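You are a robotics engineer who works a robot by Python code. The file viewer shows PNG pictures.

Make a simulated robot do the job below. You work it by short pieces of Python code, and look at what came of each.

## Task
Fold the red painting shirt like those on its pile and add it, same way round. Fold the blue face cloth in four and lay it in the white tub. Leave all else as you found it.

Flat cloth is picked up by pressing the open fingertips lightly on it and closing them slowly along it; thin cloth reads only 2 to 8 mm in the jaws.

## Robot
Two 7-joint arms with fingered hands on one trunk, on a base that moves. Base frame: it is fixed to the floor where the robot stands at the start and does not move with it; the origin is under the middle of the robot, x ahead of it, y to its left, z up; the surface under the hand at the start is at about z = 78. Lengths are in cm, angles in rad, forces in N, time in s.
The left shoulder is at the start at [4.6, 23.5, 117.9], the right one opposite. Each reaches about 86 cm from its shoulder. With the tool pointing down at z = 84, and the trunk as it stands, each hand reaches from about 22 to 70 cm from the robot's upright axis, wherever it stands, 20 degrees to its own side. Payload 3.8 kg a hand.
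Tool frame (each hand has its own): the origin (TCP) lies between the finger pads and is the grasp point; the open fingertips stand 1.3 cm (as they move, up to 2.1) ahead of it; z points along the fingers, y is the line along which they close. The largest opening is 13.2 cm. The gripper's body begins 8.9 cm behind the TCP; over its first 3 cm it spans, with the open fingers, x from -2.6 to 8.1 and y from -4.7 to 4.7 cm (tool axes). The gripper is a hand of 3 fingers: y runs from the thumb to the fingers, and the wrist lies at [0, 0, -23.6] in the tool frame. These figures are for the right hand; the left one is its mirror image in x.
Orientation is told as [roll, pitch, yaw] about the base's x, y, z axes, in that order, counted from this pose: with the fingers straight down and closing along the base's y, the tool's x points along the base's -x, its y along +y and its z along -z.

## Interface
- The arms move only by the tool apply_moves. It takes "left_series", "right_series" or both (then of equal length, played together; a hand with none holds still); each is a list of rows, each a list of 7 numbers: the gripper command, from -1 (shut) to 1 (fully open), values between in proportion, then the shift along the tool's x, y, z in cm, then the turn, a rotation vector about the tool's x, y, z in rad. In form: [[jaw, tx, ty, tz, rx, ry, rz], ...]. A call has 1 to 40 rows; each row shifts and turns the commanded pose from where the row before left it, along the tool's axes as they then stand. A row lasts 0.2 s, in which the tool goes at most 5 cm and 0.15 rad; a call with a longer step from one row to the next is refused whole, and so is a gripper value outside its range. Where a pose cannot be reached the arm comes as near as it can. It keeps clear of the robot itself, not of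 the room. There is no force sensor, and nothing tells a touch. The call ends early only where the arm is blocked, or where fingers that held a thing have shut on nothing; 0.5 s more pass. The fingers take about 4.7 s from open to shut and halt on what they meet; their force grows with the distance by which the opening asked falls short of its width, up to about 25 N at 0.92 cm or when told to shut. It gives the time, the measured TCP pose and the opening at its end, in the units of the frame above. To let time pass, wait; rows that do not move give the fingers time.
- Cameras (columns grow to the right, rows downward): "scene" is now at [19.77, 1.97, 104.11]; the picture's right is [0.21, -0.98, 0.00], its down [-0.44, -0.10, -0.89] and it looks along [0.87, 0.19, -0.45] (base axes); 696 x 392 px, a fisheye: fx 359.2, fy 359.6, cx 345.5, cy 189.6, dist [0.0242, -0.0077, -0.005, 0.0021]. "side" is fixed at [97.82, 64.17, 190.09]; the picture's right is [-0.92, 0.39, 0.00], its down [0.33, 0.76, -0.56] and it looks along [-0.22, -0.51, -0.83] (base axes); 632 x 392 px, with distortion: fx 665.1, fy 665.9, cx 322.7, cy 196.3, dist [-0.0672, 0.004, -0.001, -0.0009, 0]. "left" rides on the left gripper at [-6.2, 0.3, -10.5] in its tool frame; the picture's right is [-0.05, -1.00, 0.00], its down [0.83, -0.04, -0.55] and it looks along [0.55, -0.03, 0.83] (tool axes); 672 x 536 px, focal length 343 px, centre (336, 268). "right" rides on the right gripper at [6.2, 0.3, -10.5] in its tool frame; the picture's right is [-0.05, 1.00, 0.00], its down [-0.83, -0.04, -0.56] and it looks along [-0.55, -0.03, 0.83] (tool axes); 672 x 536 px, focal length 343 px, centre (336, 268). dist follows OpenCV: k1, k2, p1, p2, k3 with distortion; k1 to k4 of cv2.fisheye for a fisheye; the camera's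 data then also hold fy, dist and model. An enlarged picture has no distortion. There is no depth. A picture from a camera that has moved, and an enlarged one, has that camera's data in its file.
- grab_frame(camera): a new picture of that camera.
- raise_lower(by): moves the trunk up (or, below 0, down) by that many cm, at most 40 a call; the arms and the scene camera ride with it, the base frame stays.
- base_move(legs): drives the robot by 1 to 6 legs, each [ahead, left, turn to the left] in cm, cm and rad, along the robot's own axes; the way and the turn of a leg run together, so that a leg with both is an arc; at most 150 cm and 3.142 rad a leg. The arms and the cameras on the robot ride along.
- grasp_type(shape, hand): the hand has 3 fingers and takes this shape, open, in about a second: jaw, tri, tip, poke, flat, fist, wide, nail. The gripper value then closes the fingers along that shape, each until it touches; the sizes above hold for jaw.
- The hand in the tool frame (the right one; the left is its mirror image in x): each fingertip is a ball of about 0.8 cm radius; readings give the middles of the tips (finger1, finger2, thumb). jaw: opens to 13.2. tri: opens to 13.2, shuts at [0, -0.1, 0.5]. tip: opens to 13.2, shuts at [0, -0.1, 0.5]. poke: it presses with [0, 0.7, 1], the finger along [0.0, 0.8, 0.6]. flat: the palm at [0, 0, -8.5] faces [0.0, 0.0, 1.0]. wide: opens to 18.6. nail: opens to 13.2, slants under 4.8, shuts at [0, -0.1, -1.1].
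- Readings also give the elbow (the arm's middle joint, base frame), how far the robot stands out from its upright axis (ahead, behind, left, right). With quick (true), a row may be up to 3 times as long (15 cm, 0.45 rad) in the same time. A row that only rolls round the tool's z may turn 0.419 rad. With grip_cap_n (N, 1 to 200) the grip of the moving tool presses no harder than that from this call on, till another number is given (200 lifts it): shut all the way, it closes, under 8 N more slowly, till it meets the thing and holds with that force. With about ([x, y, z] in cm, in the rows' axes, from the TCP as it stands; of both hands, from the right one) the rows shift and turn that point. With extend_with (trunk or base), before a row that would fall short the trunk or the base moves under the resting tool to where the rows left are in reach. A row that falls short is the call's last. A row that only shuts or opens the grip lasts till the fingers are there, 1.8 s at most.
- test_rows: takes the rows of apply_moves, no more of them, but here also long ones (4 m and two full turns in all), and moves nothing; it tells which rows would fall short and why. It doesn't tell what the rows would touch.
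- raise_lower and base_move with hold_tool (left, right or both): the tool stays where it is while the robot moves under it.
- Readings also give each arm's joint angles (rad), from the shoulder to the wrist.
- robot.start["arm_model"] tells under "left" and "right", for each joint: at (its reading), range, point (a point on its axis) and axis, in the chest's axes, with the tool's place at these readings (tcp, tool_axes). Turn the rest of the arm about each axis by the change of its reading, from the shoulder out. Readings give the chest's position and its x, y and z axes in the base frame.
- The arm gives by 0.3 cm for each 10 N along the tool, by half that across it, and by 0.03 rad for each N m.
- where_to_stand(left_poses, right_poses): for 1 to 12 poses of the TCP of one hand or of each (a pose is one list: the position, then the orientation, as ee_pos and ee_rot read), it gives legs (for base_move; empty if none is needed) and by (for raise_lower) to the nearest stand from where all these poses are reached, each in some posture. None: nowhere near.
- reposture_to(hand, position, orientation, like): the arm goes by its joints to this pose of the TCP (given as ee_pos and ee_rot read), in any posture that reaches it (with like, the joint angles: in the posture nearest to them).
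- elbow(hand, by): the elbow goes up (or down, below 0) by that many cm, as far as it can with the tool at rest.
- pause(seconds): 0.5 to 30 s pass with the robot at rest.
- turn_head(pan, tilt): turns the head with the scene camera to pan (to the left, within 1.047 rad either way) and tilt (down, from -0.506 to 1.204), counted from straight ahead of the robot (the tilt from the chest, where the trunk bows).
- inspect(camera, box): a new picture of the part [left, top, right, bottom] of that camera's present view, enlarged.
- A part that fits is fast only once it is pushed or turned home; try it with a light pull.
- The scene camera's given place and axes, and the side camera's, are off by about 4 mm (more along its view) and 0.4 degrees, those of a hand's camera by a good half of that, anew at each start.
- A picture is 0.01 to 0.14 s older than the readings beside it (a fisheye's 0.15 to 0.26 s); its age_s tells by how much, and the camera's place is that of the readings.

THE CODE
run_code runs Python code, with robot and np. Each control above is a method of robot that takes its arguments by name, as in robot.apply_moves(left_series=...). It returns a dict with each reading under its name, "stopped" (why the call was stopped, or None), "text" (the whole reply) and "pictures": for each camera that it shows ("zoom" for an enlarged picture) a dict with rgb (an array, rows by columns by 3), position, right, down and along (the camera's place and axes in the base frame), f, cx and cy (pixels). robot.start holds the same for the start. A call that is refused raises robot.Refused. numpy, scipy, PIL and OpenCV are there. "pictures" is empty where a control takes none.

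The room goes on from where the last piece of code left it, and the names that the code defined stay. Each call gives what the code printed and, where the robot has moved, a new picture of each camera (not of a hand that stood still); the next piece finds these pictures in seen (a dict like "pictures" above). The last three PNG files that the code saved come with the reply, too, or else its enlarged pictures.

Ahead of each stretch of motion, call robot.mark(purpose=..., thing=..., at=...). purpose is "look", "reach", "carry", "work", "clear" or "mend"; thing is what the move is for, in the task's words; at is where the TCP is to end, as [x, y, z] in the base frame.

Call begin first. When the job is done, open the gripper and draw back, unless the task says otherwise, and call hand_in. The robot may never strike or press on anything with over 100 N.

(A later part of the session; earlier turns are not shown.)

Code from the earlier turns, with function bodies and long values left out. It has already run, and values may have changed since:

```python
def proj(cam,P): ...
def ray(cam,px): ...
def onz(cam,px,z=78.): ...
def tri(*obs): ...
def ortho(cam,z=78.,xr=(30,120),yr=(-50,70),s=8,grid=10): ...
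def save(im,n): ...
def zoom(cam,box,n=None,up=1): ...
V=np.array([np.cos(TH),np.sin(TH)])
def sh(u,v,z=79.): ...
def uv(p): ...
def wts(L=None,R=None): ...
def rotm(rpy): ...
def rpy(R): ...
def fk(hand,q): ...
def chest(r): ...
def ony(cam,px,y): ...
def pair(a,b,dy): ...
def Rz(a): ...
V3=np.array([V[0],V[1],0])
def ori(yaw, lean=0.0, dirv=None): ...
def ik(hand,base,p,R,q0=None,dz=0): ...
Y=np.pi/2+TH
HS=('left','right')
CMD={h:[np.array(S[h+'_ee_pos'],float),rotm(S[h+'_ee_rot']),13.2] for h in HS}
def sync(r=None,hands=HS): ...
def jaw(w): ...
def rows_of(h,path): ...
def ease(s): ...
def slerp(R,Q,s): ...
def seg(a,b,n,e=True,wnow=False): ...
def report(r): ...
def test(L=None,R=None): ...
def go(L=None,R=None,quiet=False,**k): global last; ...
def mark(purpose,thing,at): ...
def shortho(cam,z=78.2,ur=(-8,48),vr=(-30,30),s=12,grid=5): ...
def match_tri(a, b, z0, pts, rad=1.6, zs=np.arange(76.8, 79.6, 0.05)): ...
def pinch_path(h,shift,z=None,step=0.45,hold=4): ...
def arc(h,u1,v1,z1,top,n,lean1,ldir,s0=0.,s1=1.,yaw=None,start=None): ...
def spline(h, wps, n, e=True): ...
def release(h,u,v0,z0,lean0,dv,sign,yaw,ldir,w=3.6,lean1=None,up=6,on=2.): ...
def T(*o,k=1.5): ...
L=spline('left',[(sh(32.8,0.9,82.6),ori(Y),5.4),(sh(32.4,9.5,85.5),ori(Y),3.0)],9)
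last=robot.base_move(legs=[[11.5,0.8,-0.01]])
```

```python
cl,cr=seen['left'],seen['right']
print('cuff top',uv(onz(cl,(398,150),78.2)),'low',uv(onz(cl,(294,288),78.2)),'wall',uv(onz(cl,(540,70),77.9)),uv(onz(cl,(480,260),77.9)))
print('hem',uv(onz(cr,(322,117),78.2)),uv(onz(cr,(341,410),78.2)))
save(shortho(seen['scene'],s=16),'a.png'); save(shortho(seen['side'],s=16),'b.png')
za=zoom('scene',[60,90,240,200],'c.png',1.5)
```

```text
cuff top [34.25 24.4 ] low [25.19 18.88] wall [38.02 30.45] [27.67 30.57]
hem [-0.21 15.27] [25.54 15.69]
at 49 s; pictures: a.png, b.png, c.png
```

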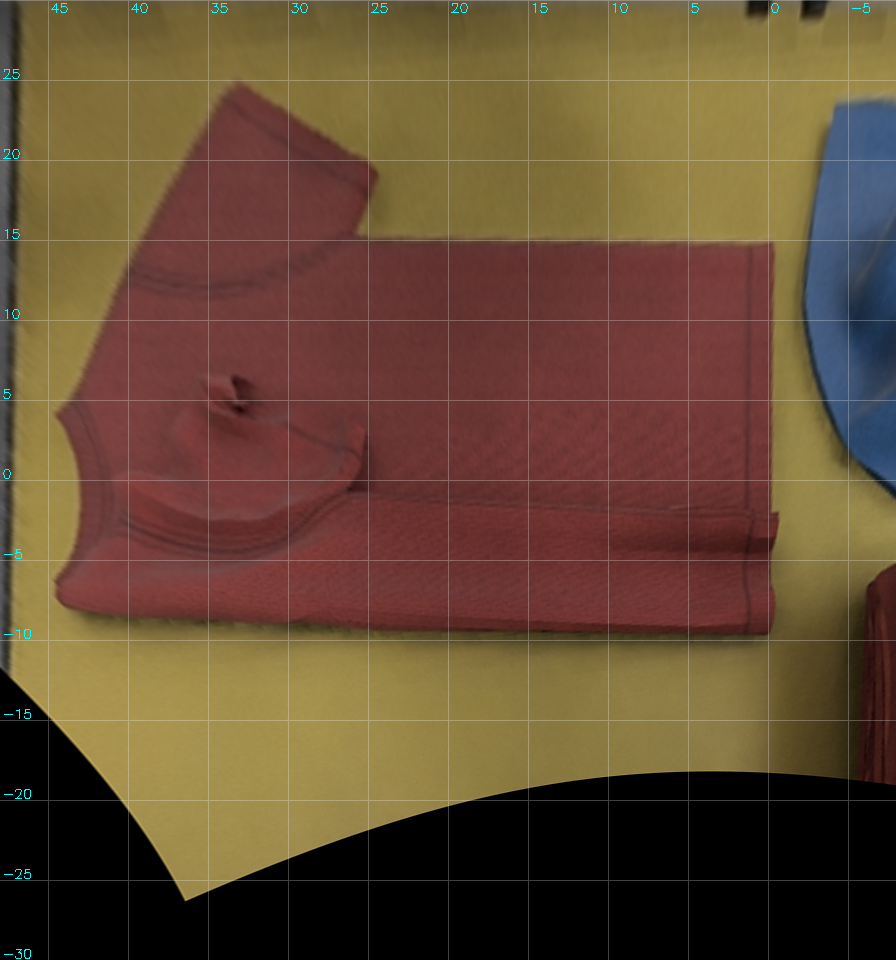

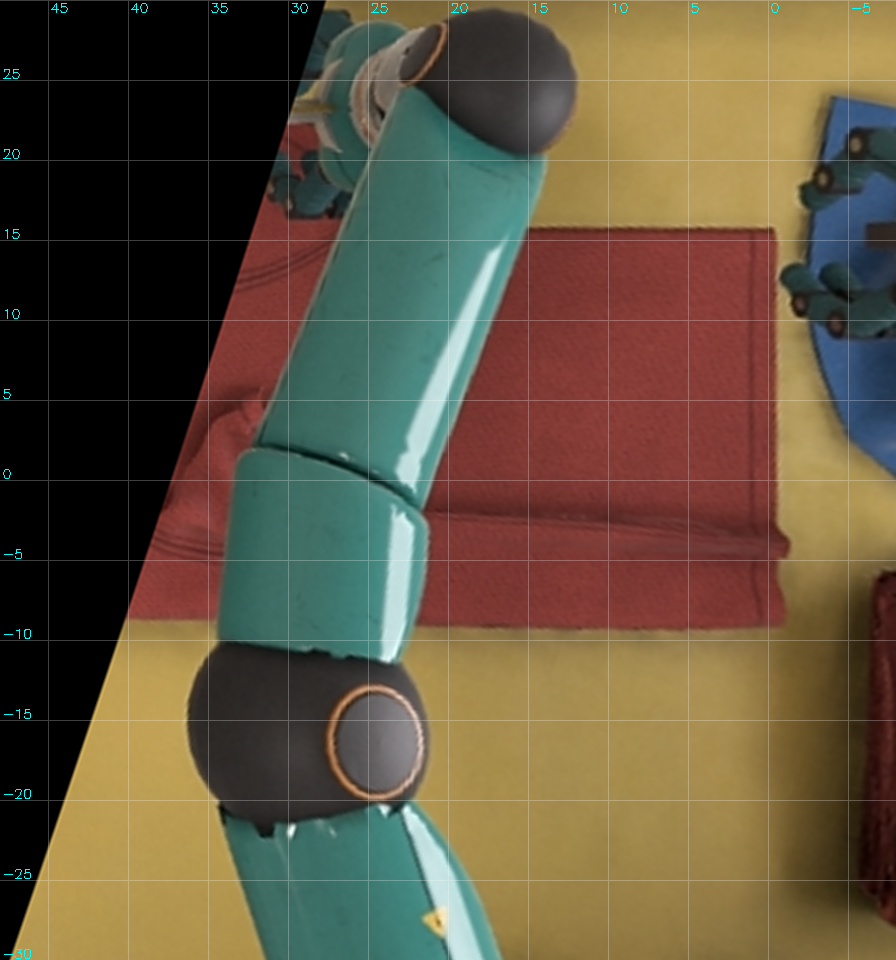

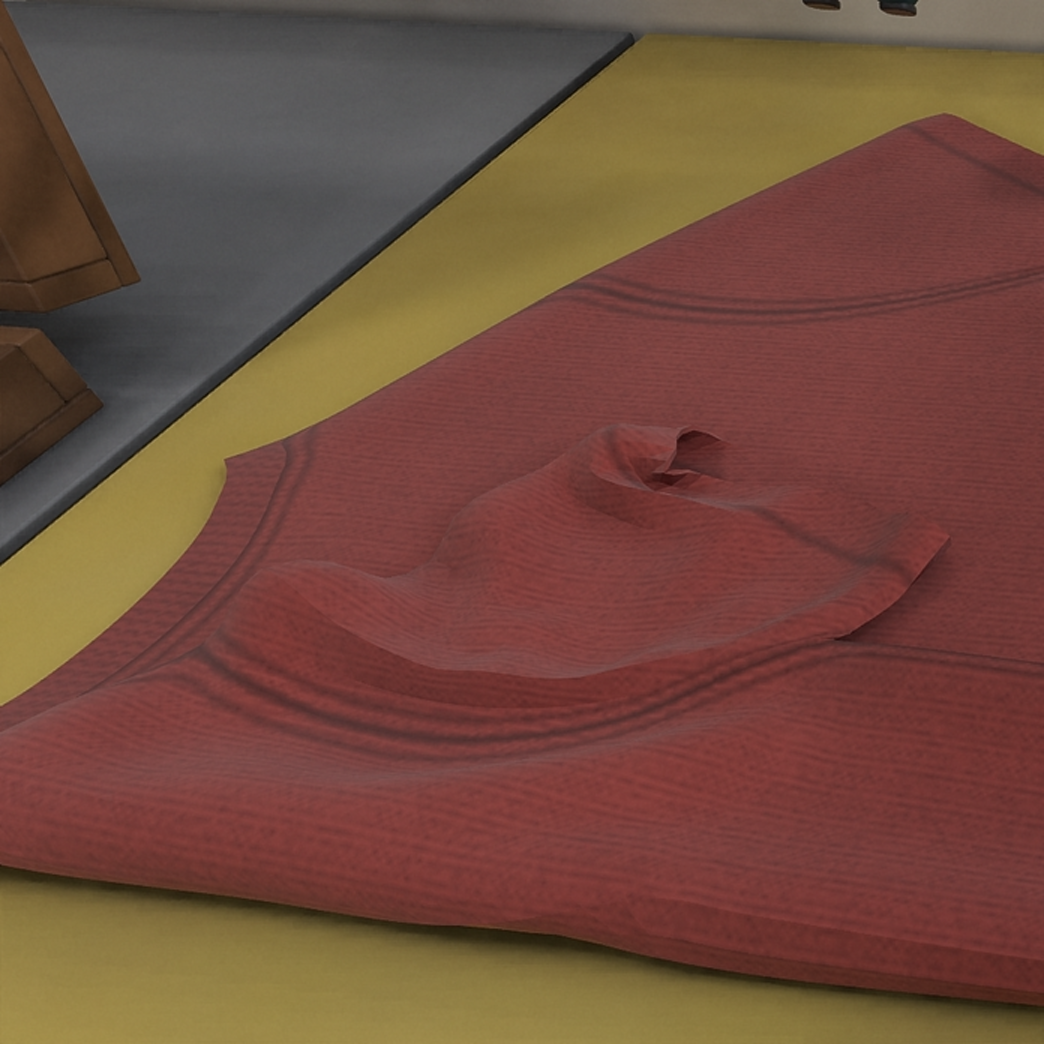

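```python
gL=sh(33.2,21.8,79.4); gR=sh(2.0,13.2,79.3)
mark('reach','red painting shirt',gL)
L=spline('left',[(gL+[0,0,1.2],ori(Y),3.0),(gL,ori(Y),3.0)],9); R=spline('right',[(gR+[0,0,1.2],ori(Y),3.0),(gR,ori(Y),3.0)],9)
t=test(L,R)
if 'every row' in t['text']: go(L,R)
```

```text
every row is in reach
left fingertips at the last pose, as now bent (base frame): [[99.5, 28.6, 78.9], [99.2, 26.3, 78.9], [104.0, 27.0, 79.0]]
right fingertips at the last pose, as now bent (base frame): [[88.1, -4.1, 78.7], [88.2, -1.7, 78.8], [92.8, -3.3, 78.9]]
t 51.5 stopped None base [37.13, 8.34, -0.089] chest [37.46, 8.42, 116.27] out [69.0, 28.0, 40.0, 36.0]
  left [101.61  27.25  79.59] err [-0.02 -0.01  0.19] rot err [-0.3  0.2 -0.1] w 3.0 elbow [75.29, 37.93, 112.4] q [ 1.56  0.68 -1.57  0.78 -1.39  1.24  0.39] 
      tips [[-1.17, 2.26, 0.49], [1.23, 2.32, 0.51], [-0.08, -2.41, 0.42]]
  right [90.36 -3.05 79.46] err [0.04 0.02 0.16] rot err [ 0.   0.  -0.3] w 2.85 elbow [70.3, -24.12, 109.79] q [ 1.5   0.56 -1.35  1.24  1.42 -1.36 -2.15] 
      tips [[1.17, 2.23, 0.49], [-1.12, 2.35, 0.49], [0.06, -2.37, 0.41]]
at 51 s; pictures: scene, right, left, side
```

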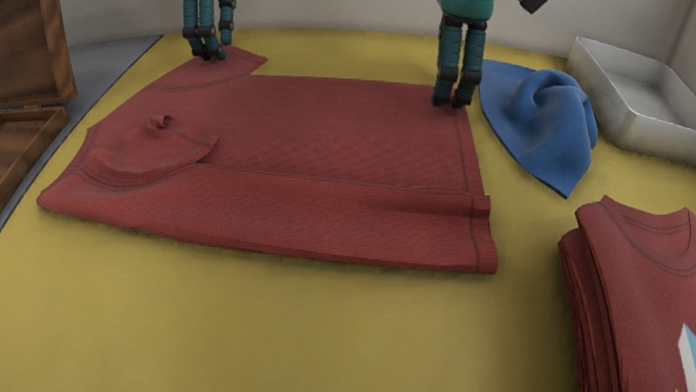

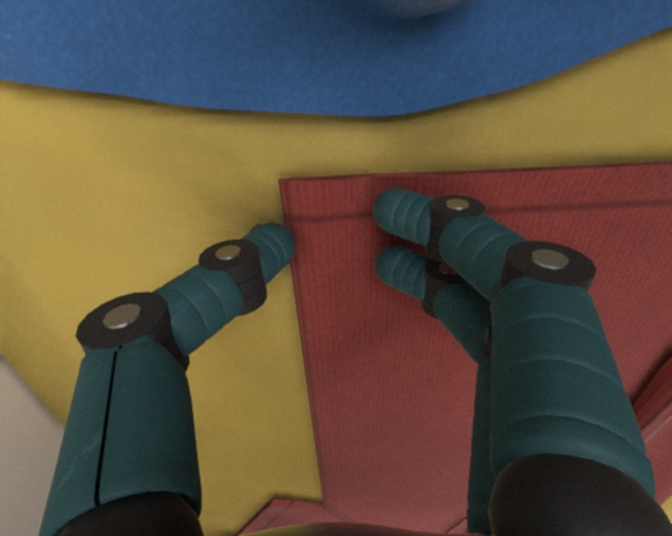

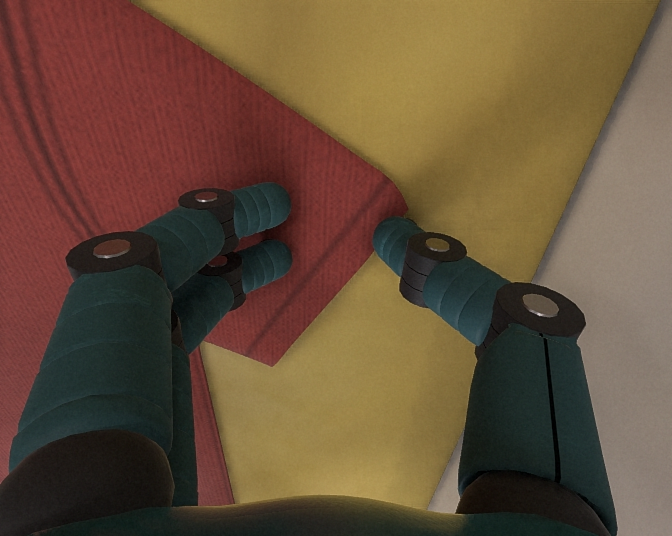

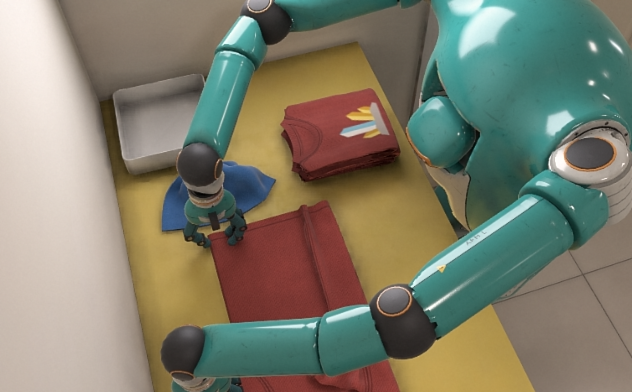

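```python
mark('work','red painting shirt',gL-V3*1.6)
go(pinch_path('left',-V3*1.6,79.3),pinch_path('right',-V3*1.6,79.2))
save(shortho(robot.grab_frame(camera='scene')['pictures']['scene'],s=16),'a.png')
```

```text
t 54.2 stopped None base [37.13, 8.34, -0.089] chest [37.54, 8.42, 116.24] out [67.0, 28.0, 42.0, 38.0]
  left [100.11  27.37  79.38] err [ 0.07 -0.03  0.08] rot err [-0.1  0.2  0.1] w 0.74 elbow [74.97, 40.0, 113.1] q [ 1.56  0.75 -1.58  0.93 -1.41  1.21  0.48] 
      tips [[-1.2, 0.76, 0.33], [1.14, 0.74, 0.33], [-0.03, -0.45, 0.08]]
  right [88.78 -2.95 79.29] err [ 0.05 -0.02  0.09] rot err [ 0.1 -0.2 -0.3] w 0.31 elbow [69.89, -25.21, 109.7] q [ 1.49  0.6  -1.36  1.33  1.4  -1.36 -2.08] 
      tips [[1.22, 0.5, 0.29], [-1.19, 0.63, 0.34], [-0.09, -0.19, 0.05]]
at 54 s; pictures: scene, right, left, side, a.png
```

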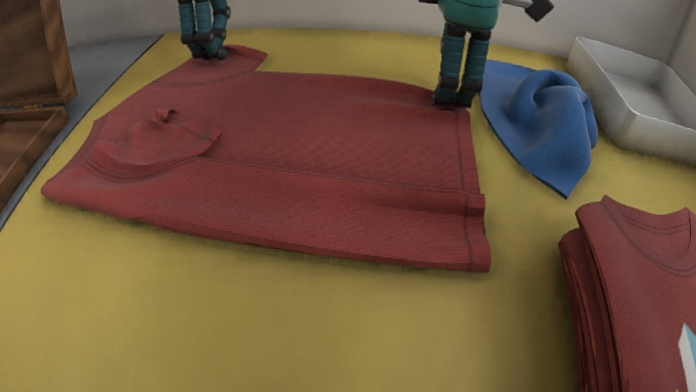

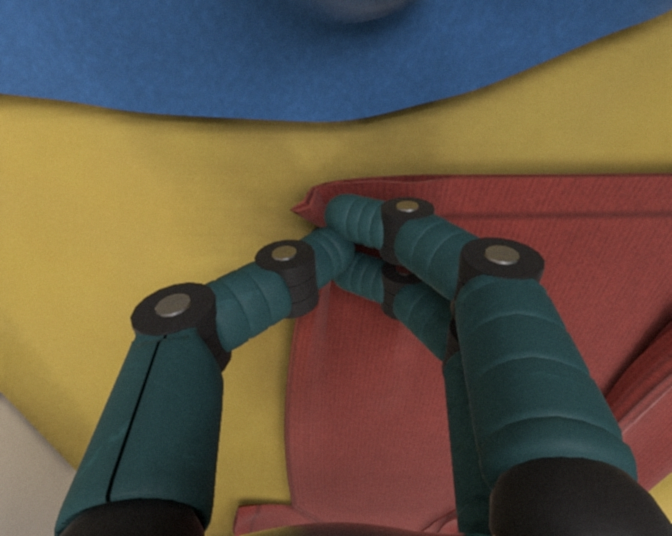

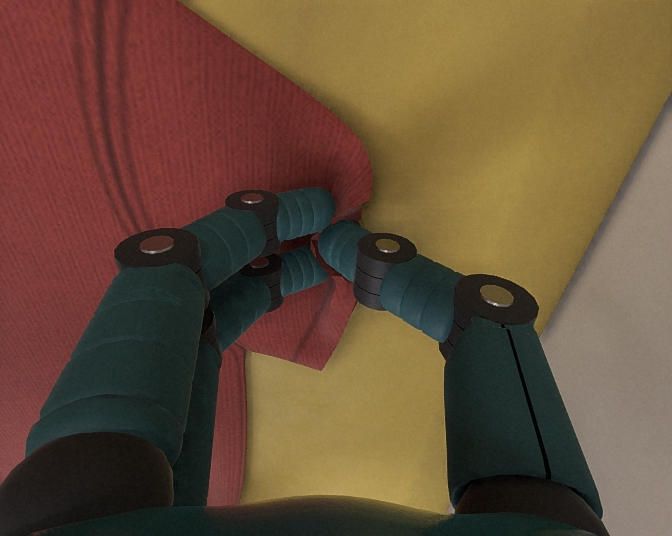

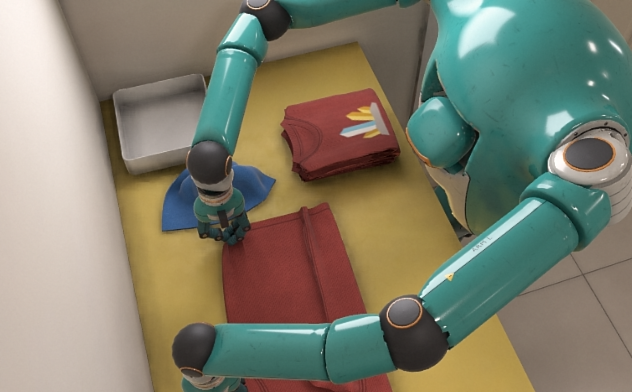

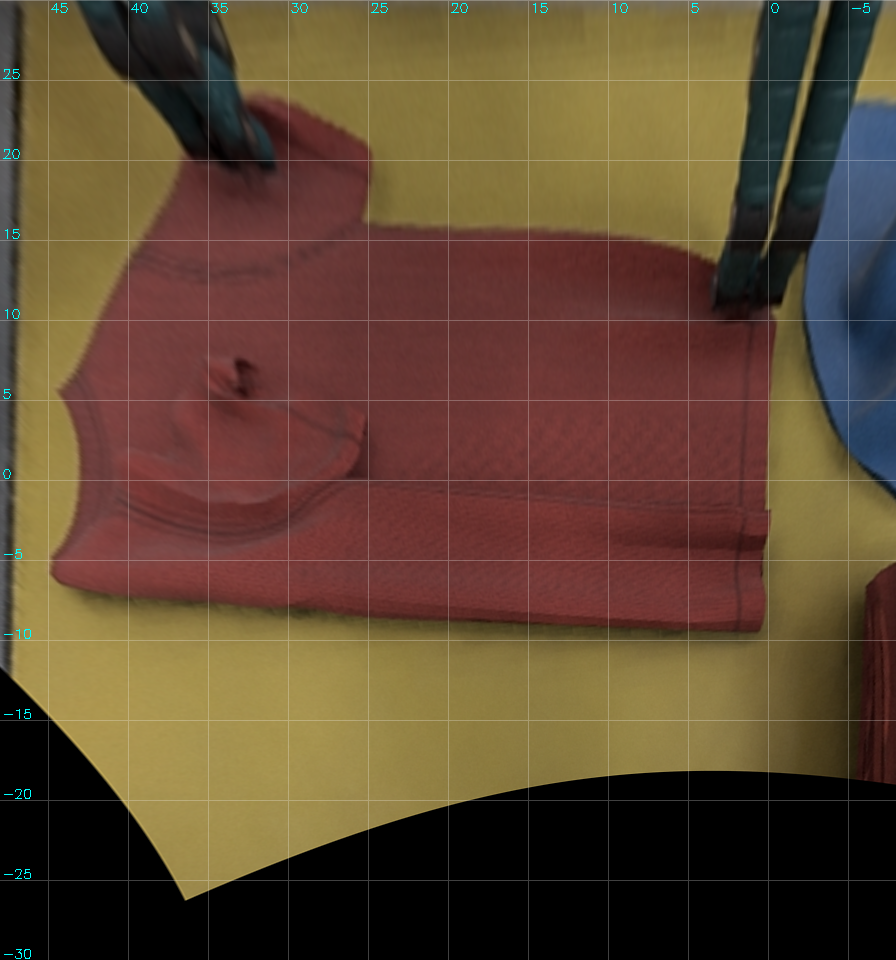

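```python
L=spline('left',[(sh(33.2,17.8,83),ori(Y,.08,-V),0),(sh(33.3,11.5,86),ori(Y,.25,-V),0),(sh(33.4,5.5,84.6),ori(Y,.45,-V),0),(sh(33.5,1.2,82.4),ori(Y,.6,-V),0)],20)
R=spline('right',[(sh(2.1,10.9,81.0),ori(Y,.1,-V),0),(sh(2.2,8.6,82.3),ori(Y,.35,-V),0),(sh(2.3,5.8,81.4),ori(Y,.65,-V),0)],20)
t=test(L,R)
if 'every row' in t['text']:
    mark('work','red painting shirt',sh(33.5,-.5,81.5))
    go(L,R)
    save(shortho(robot.grab_frame(camera='scene')['pictures']['scene'],s=16),'a.png')
    save(shortho(robot.grab_frame(camera='side')['pictures']['side'],s=16),'b.png')
```

```text
every row is in reach
left fingertips at the last pose, as now bent (base frame): [[80.8, 30.6, 81.7], [80.6, 28.2, 81.7], [81.5, 29.3, 82.6]]
right fingertips at the last pose, as now bent (base frame): [[82.7, -3.3, 80.9], [82.8, -0.9, 80.8], [83.2, -2.1, 81.5]]
STOPPED t: 58.0
left_ee_pos: [82.23, 29.18, 83.08]
left_ee_rot: [-0.557, 0.003, 1.483]
left_grip_width: 0.7
left_shape: jaw
left_fingertips: [[-1.2, 0.76, 0.33], [1.14, 0.74, 0.33], [0.0, -0.35, 0.06]]
left_joint angles: [1.424, 1.342, -1.693, 2.349, -2.599, 1.094, 1.702]
left_elbow: [65.1, 56.19, 117.5]
right_ee_pos: [83.39, -2.15, 81.69]
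right_ee_rot: [-0.609, 0.004, 1.482]
right_grip_width: 0.0
right_shape: jaw
right_fingertips: [[1.19, -0.07, 0.27], [-1.18, 0.11, 0.3], [0.01, 0.31, 0.07]]
right_joint angles: [1.433, 0.731, -1.539, 2.056, 0.585, -1.436, -1.337]
right_elbow: [67.99, -29.57, 109.39]
left joints allow a turn about the tool's z of: [5.236, -2.443]
right joints allow a turn about the tool's z of: [4.712, -2.618]
trunk travel left (down, up): [-45.8, 2.4]
robot x, y, heading: [37.13, 8.34, -0.089]
stands out: [49.0, 28.0, 57.0, 42.0]
chest position: [37.51, 8.47, 116.32]
chest axes: [[0.9698, -0.0825, -0.2296], [0.0847, 0.9964, -0.0001], [0.2288, -0.0193, 0.9733]]
head pan, tilt: [0.101, 0.852]
stopped in row 19 (right hand): the held thing left the tool; the commanded pose is now the measured one
t 58.0 stopped stopped in row 19 (right hand): the held thing left the tool; the commanded pose is now the measured one base [37.13, 8.34, -0.089] chest [37.51, 8.47, 116.32] out [49.0, 28.0, 57.0, 42.0]
  left [82.23 29.18 83.08] err [ 1.09 -0.18  0.68] rot err [0.1 4.3 0. ] w 0.7 elbow [65.1, 56.19, 117.5] q [ 1.42  1.34 -1.69  2.35 -2.6   1.09  1.7 ] 
      tips [[-1.2, 0.76, 0.33], [1.14, 0.74, 0.33], [0.0, -0.35, 0.06]]
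  right [83.39 -2.15 81.69] err [ 0.41 -0.03  0.29] rot err [-0.   4.1 -0.1] w 0.0 elbow [67.99, -29.57, 109.39] q [ 1.43  0.73 -1.54  2.06  0.58 -1.44 -1.34] 
      tips [[1.19, -0.07, 0.27], [-1.18, 0.11, 0.3], [0.01, 0.31, 0.07]]
at 58 s; pictures: scene, right, left, side, a.png, b.png
```

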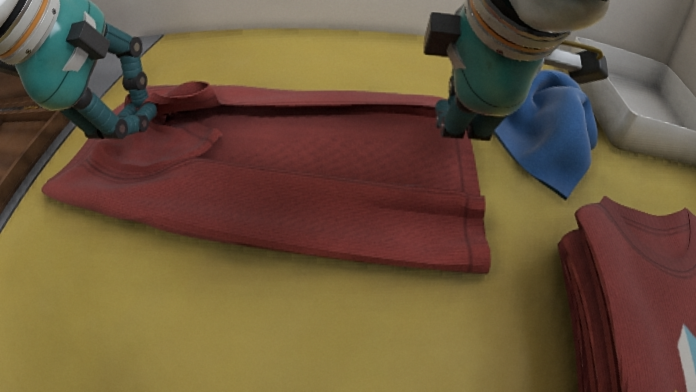

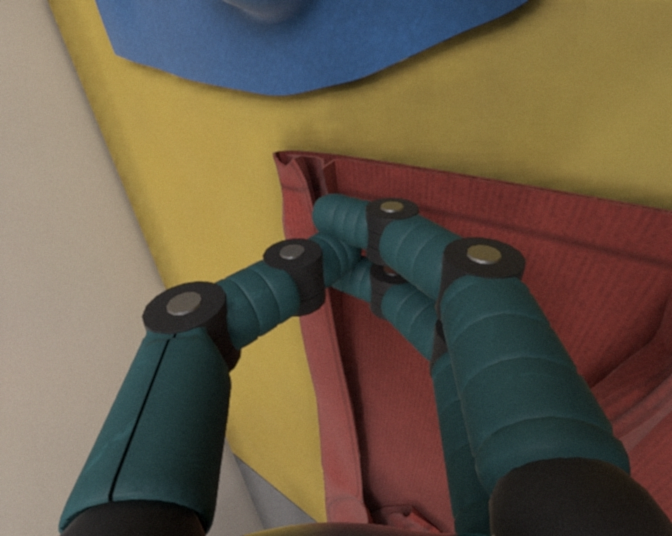

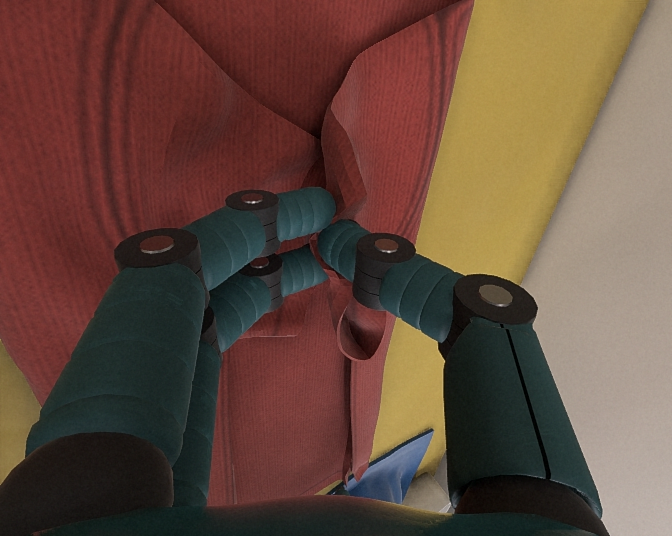

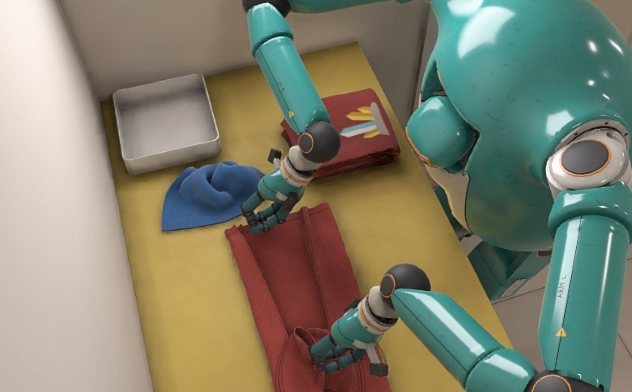

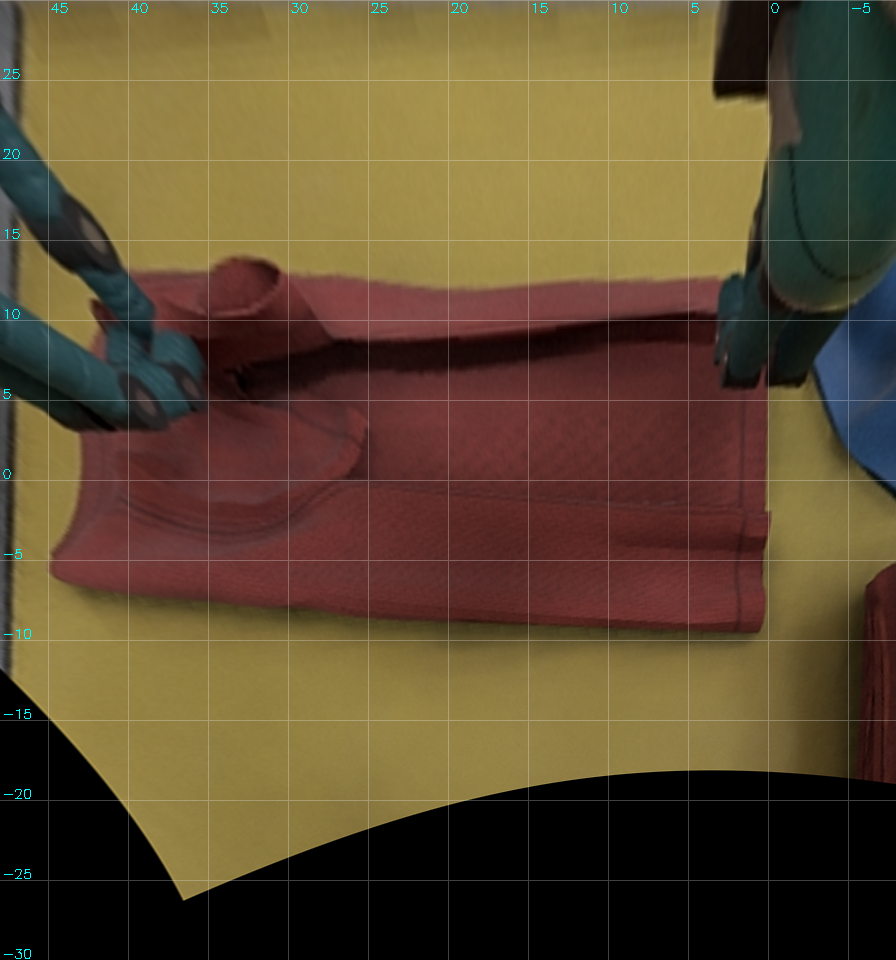

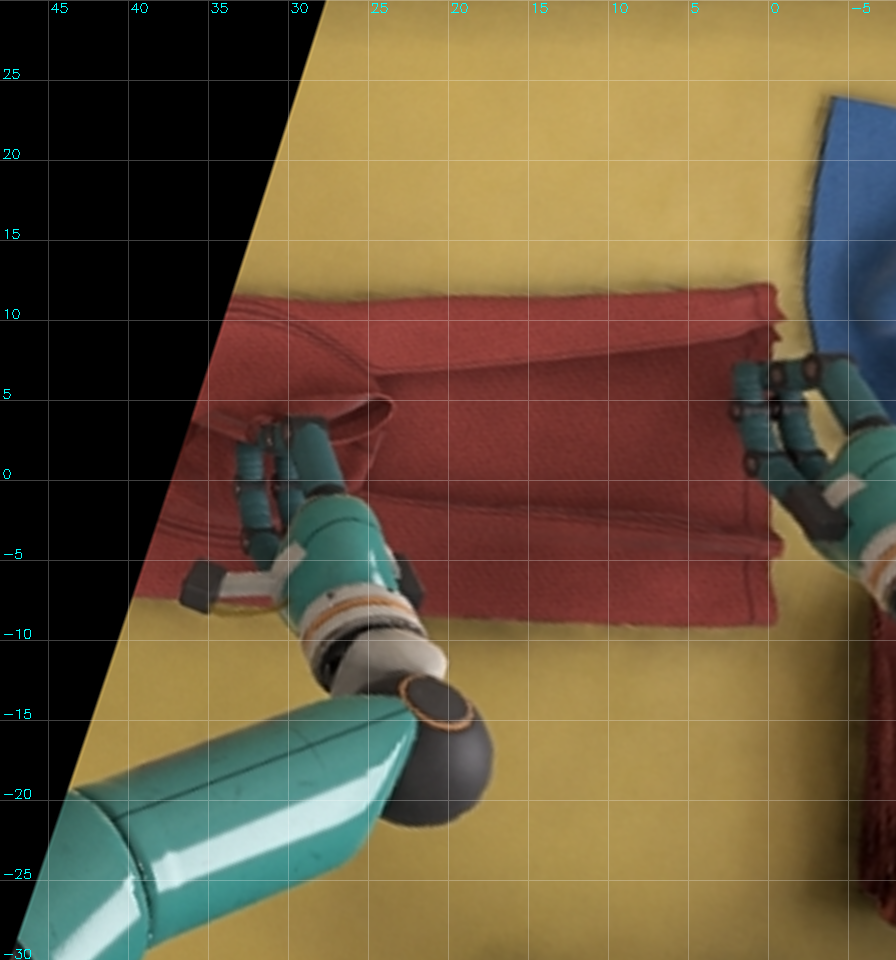

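```python
sync(); 
za=zoom('right',[240,120,380,260],'a.png',1.5)
zb=zoom('side',[210,210,280,280],'b.png',1.5)
zc=zoom('scene',[380,70,480,150],'c.png',1.5)
```

```text
at 58 s; pictures: a.png, b.png, c.png
```

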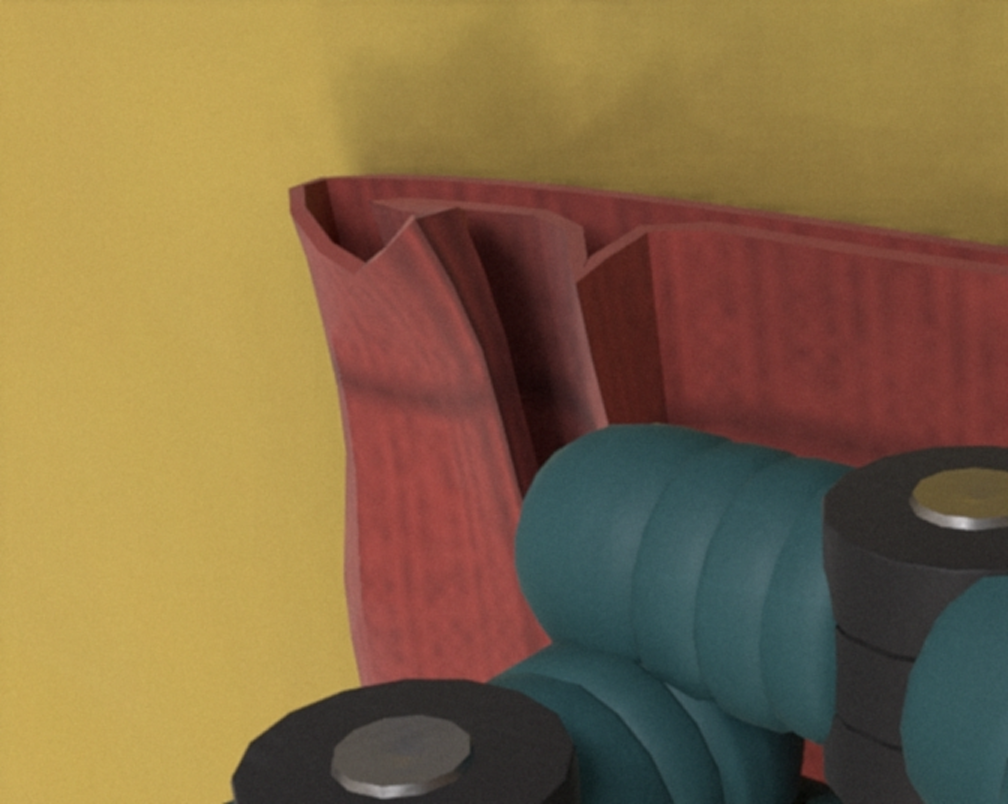

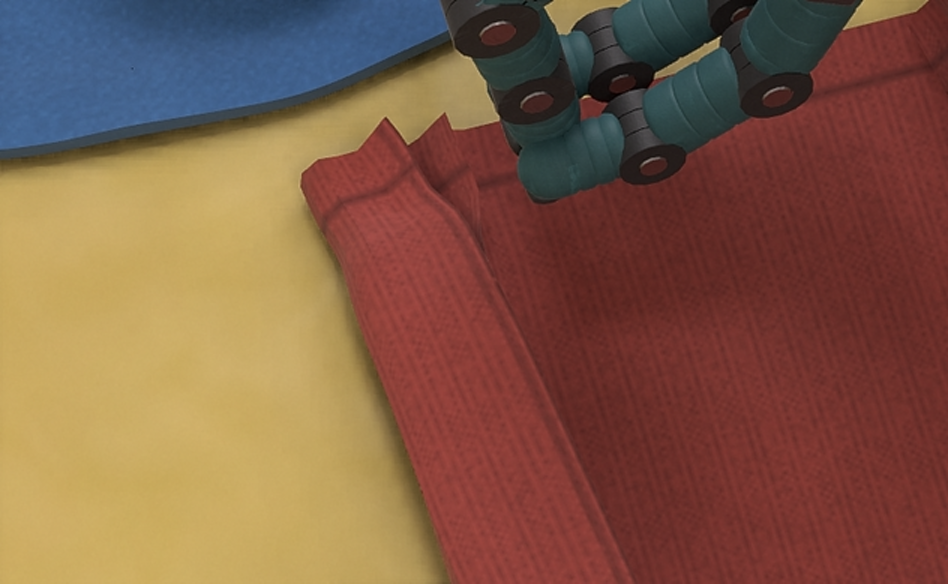

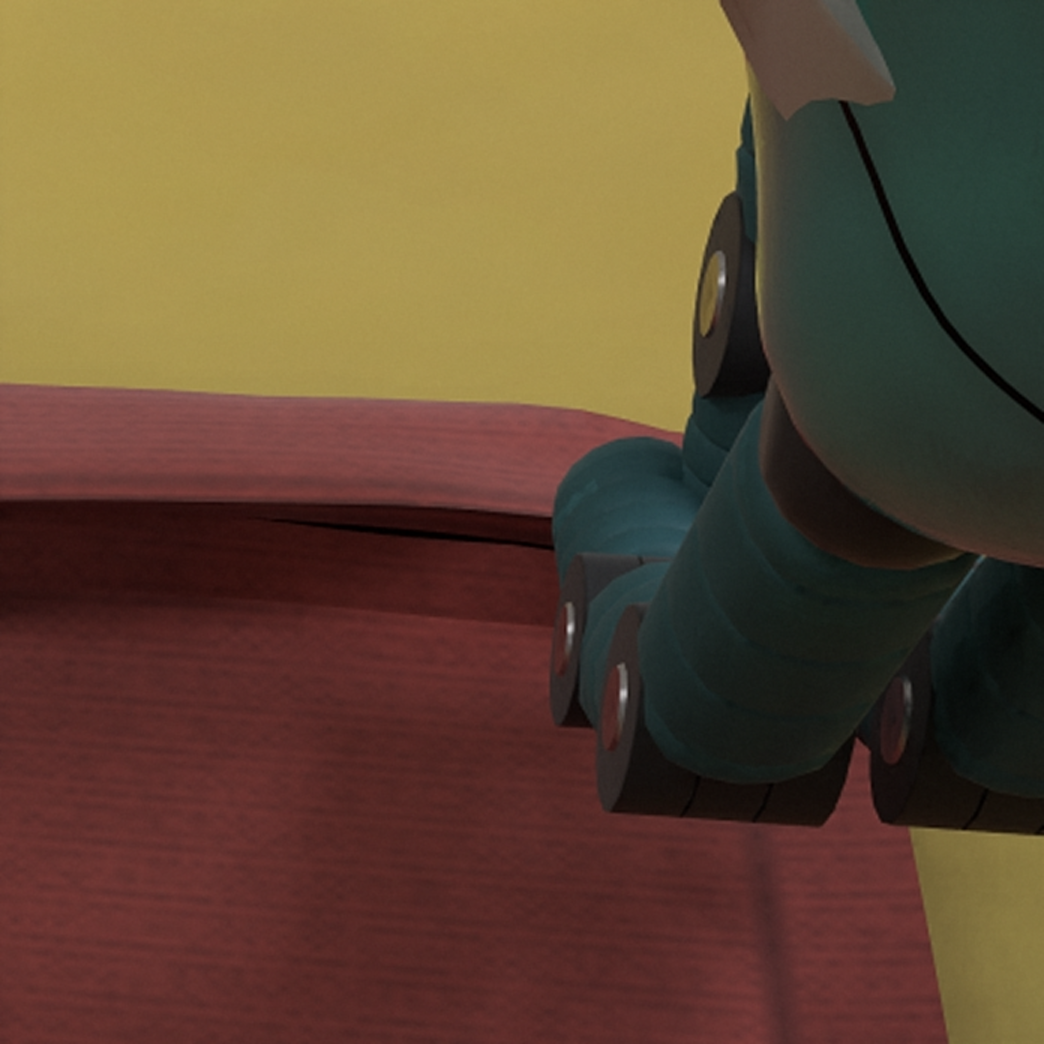

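```python
print('seam peak',T((za,(415,217)),(zb,(386,117))),'fold',T((za,(292,188)),(zb,(302,180))),'pleat',T((za,(582,228)),(zb,(445,113))))
mark('mend','red painting shirt',sh(3,10.4,79.65))
R=spline('right',[(sh(2.7,8.6,82.9),ori(Y,.25,-V),3.4),(sh(3.0,10.4,82.0),ori(Y),4.8),(sh(3.0,10.4,79.65),ori(Y),4.8)],14)
go(None,R)
```

```text
seam peak (array([-0.06,  9.9 , 79.66]), [0.16, 0.16]) fold (array([ 0.28, 12.18, 78.56]), [0.12, 0.12]) pleat (array([-0.02,  8.59, 79.33]), [0.09, 0.09])
t 61.7 stopped None base [37.13, 8.34, -0.089] chest [37.53, 8.45, 116.32] out [58.0, 28.0, 57.0, 37.0]
  left [82.26 29.18 83.09] err [0.03 0.   0.01] rot err [0.  0.2 0.2] w 0.7 elbow [65.1, 56.11, 117.51] q [ 1.43  1.34 -1.69  2.35 -2.6   1.09  1.7 ] 
      tips [[-1.2, 0.76, 0.33], [1.14, 0.74, 0.33], [0.0, -0.35, 0.06]]
  right [87.63 -1.85 79.62] err [ 0.01 -0.02 -0.03] rot err [ 0.   0.3 -0.3] w 4.8 elbow [70.02, -25.0, 110.0] q [ 1.49  0.59 -1.37  1.38  1.4  -1.36 -2.03] 
      tips [[1.16, 3.17, 0.53], [-1.2, 3.2, 0.52], [0.01, -3.3, 0.38]]
at 62 s; pictures: scene, right, side
```

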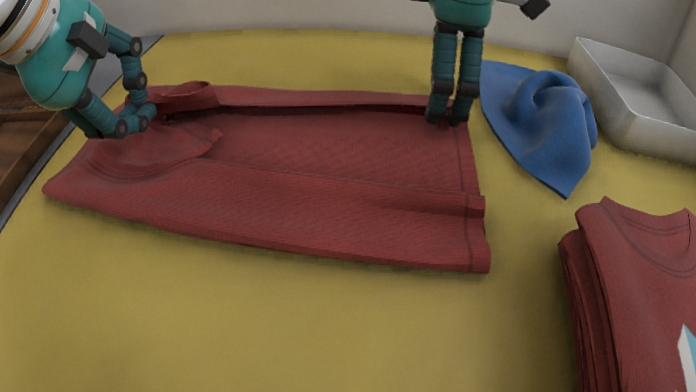

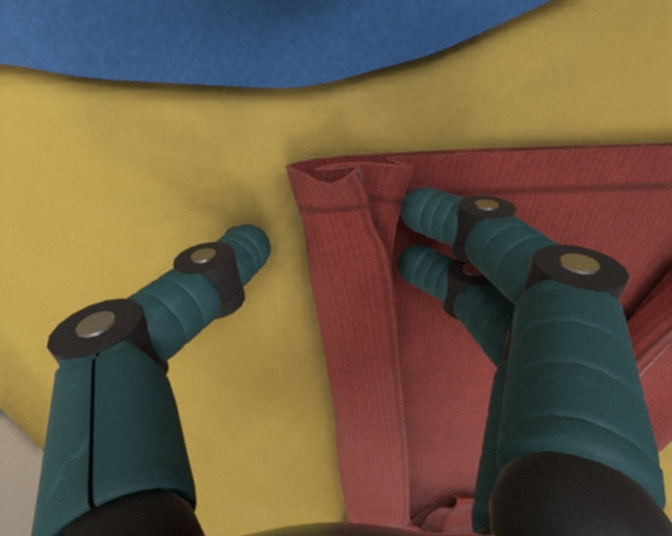

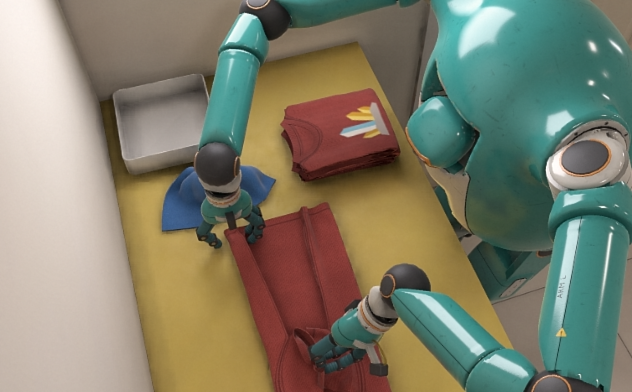

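```python
a=seg(CMD['right'],(sh(3.0,10.3,79.33),ori(Y,.06,V),4.4),2,e=False)
n=9; b=[(sh(3.0,10.3-1.2*i/n,79.33-.08*i/n),ori(Y,.06*(1-i/n),V),4.4*(1-i/n)) for i in range(1,n+1)]
go(None,a+b+[b[-1]]*3)
```

```text
t 64.9 stopped None base [37.13, 8.34, -0.089] chest [37.53, 8.45, 116.31] out [56.0, 28.0, 57.0, 38.0]
  left [82.24 29.17 83.06] err [ 0.01 -0.01 -0.02] rot err [0.  0.2 0.2] w 0.7 elbow [65.1, 56.11, 117.51] q [ 1.43  1.34 -1.69  2.35 -2.6   1.09  1.7 ] 
      tips [[-1.2, 0.76, 0.33], [1.14, 0.74, 0.33], [0.0, -0.35, 0.06]]
  right [86.38 -1.7  79.35] err [0.05 0.01 0.1 ] rot err [-0.1  0.5 -0.1] w 0.9 elbow [69.9, -25.48, 110.19] q [ 1.5   0.61 -1.4   1.43  1.41 -1.35 -1.99] 
      tips [[1.24, 0.92, 0.42], [-1.2, 0.9, 0.4], [0.03, -0.83, 0.12]]
at 65 s; pictures: scene, right, side
```

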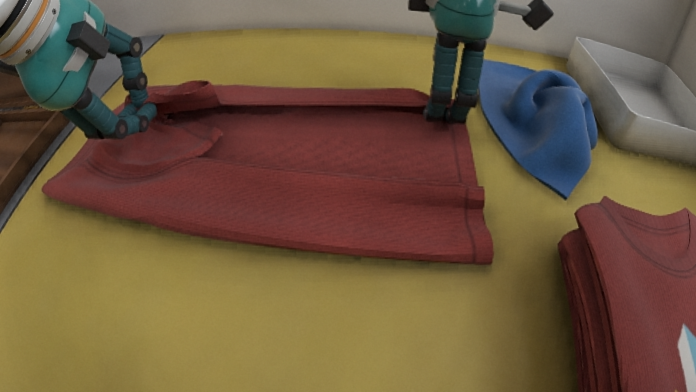

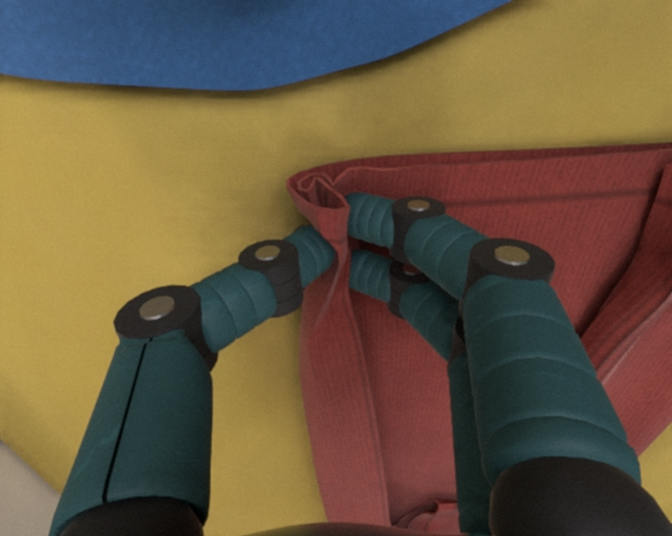

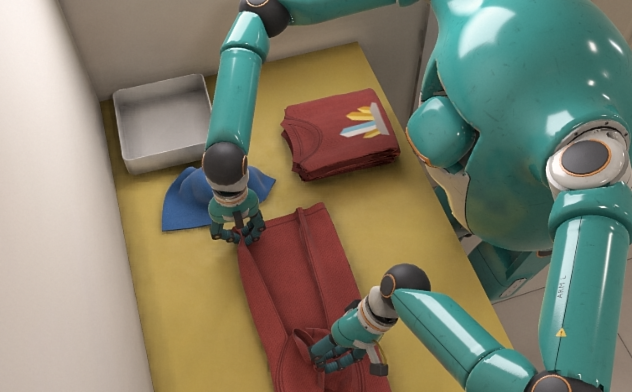

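```python
mark('work','red painting shirt',sh(33.5,-1.3,81.7))
R=spline('right',[(sh(3.0,8.3,80.7),ori(Y,.15,-V),0),(sh(3.0,5.6,81.0),ori(Y,.45,-V),0)],10)
L=spline('left',[(sh(33.5,-1.3,81.8),ori(Y,.6,-V),0)],10)
t=test(L,R)
if 'every row' in t['text']:
    go(L,R)
    save(shortho(robot.grab_frame(camera='scene')['pictures']['scene'],s=16),'a.png')
    save(shortho(robot.grab_frame(camera='side')['pictures']['side'],s=16),'b.png')
```

```text
every row is in reach
left fingertips at the last pose, as now bent (base frame): [[78.3, 30.8, 81.1], [78.1, 28.4, 81.1], [78.9, 29.6, 82.0]]
right fingertips at the last pose, as now bent (base frame): [[82.1, -2.5, 80.2], [82.4, -0.2, 80.2], [83.6, -1.5, 81.2]]
t 67.4 stopped None base [37.13, 8.34, -0.089] chest [37.54, 8.45, 116.31] out [50.0, 28.0, 58.0, 41.0]
  left [78.66 29.59 81.77] err [ 0.01  0.01 -0.03] rot err [ 0.3 -0.   0.1] w 0.66 elbow [64.08, 57.03, 115.5] q [ 1.31  1.35 -1.7   2.45 -2.8   1.19  1.8 ] 
      tips [[-1.2, 0.76, 0.33], [1.14, 0.74, 0.33], [-0.01, -0.42, 0.02]]
  right [82.86 -1.39 81.02] err [0.02 0.01 0.02] rot err [-0.2  0.1  0.2] w 0.86 elbow [68.49, -28.99, 110.31] q [ 1.47  0.72 -1.51  1.98  0.8  -1.37 -1.43] 
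      tips [[1.18, 0.79, 0.2], [-1.2, 0.9, 0.4], [0.03, -0.83, 0.12]]
at 67 s; pictures: scene, right, left, side, a.png, b.png
```

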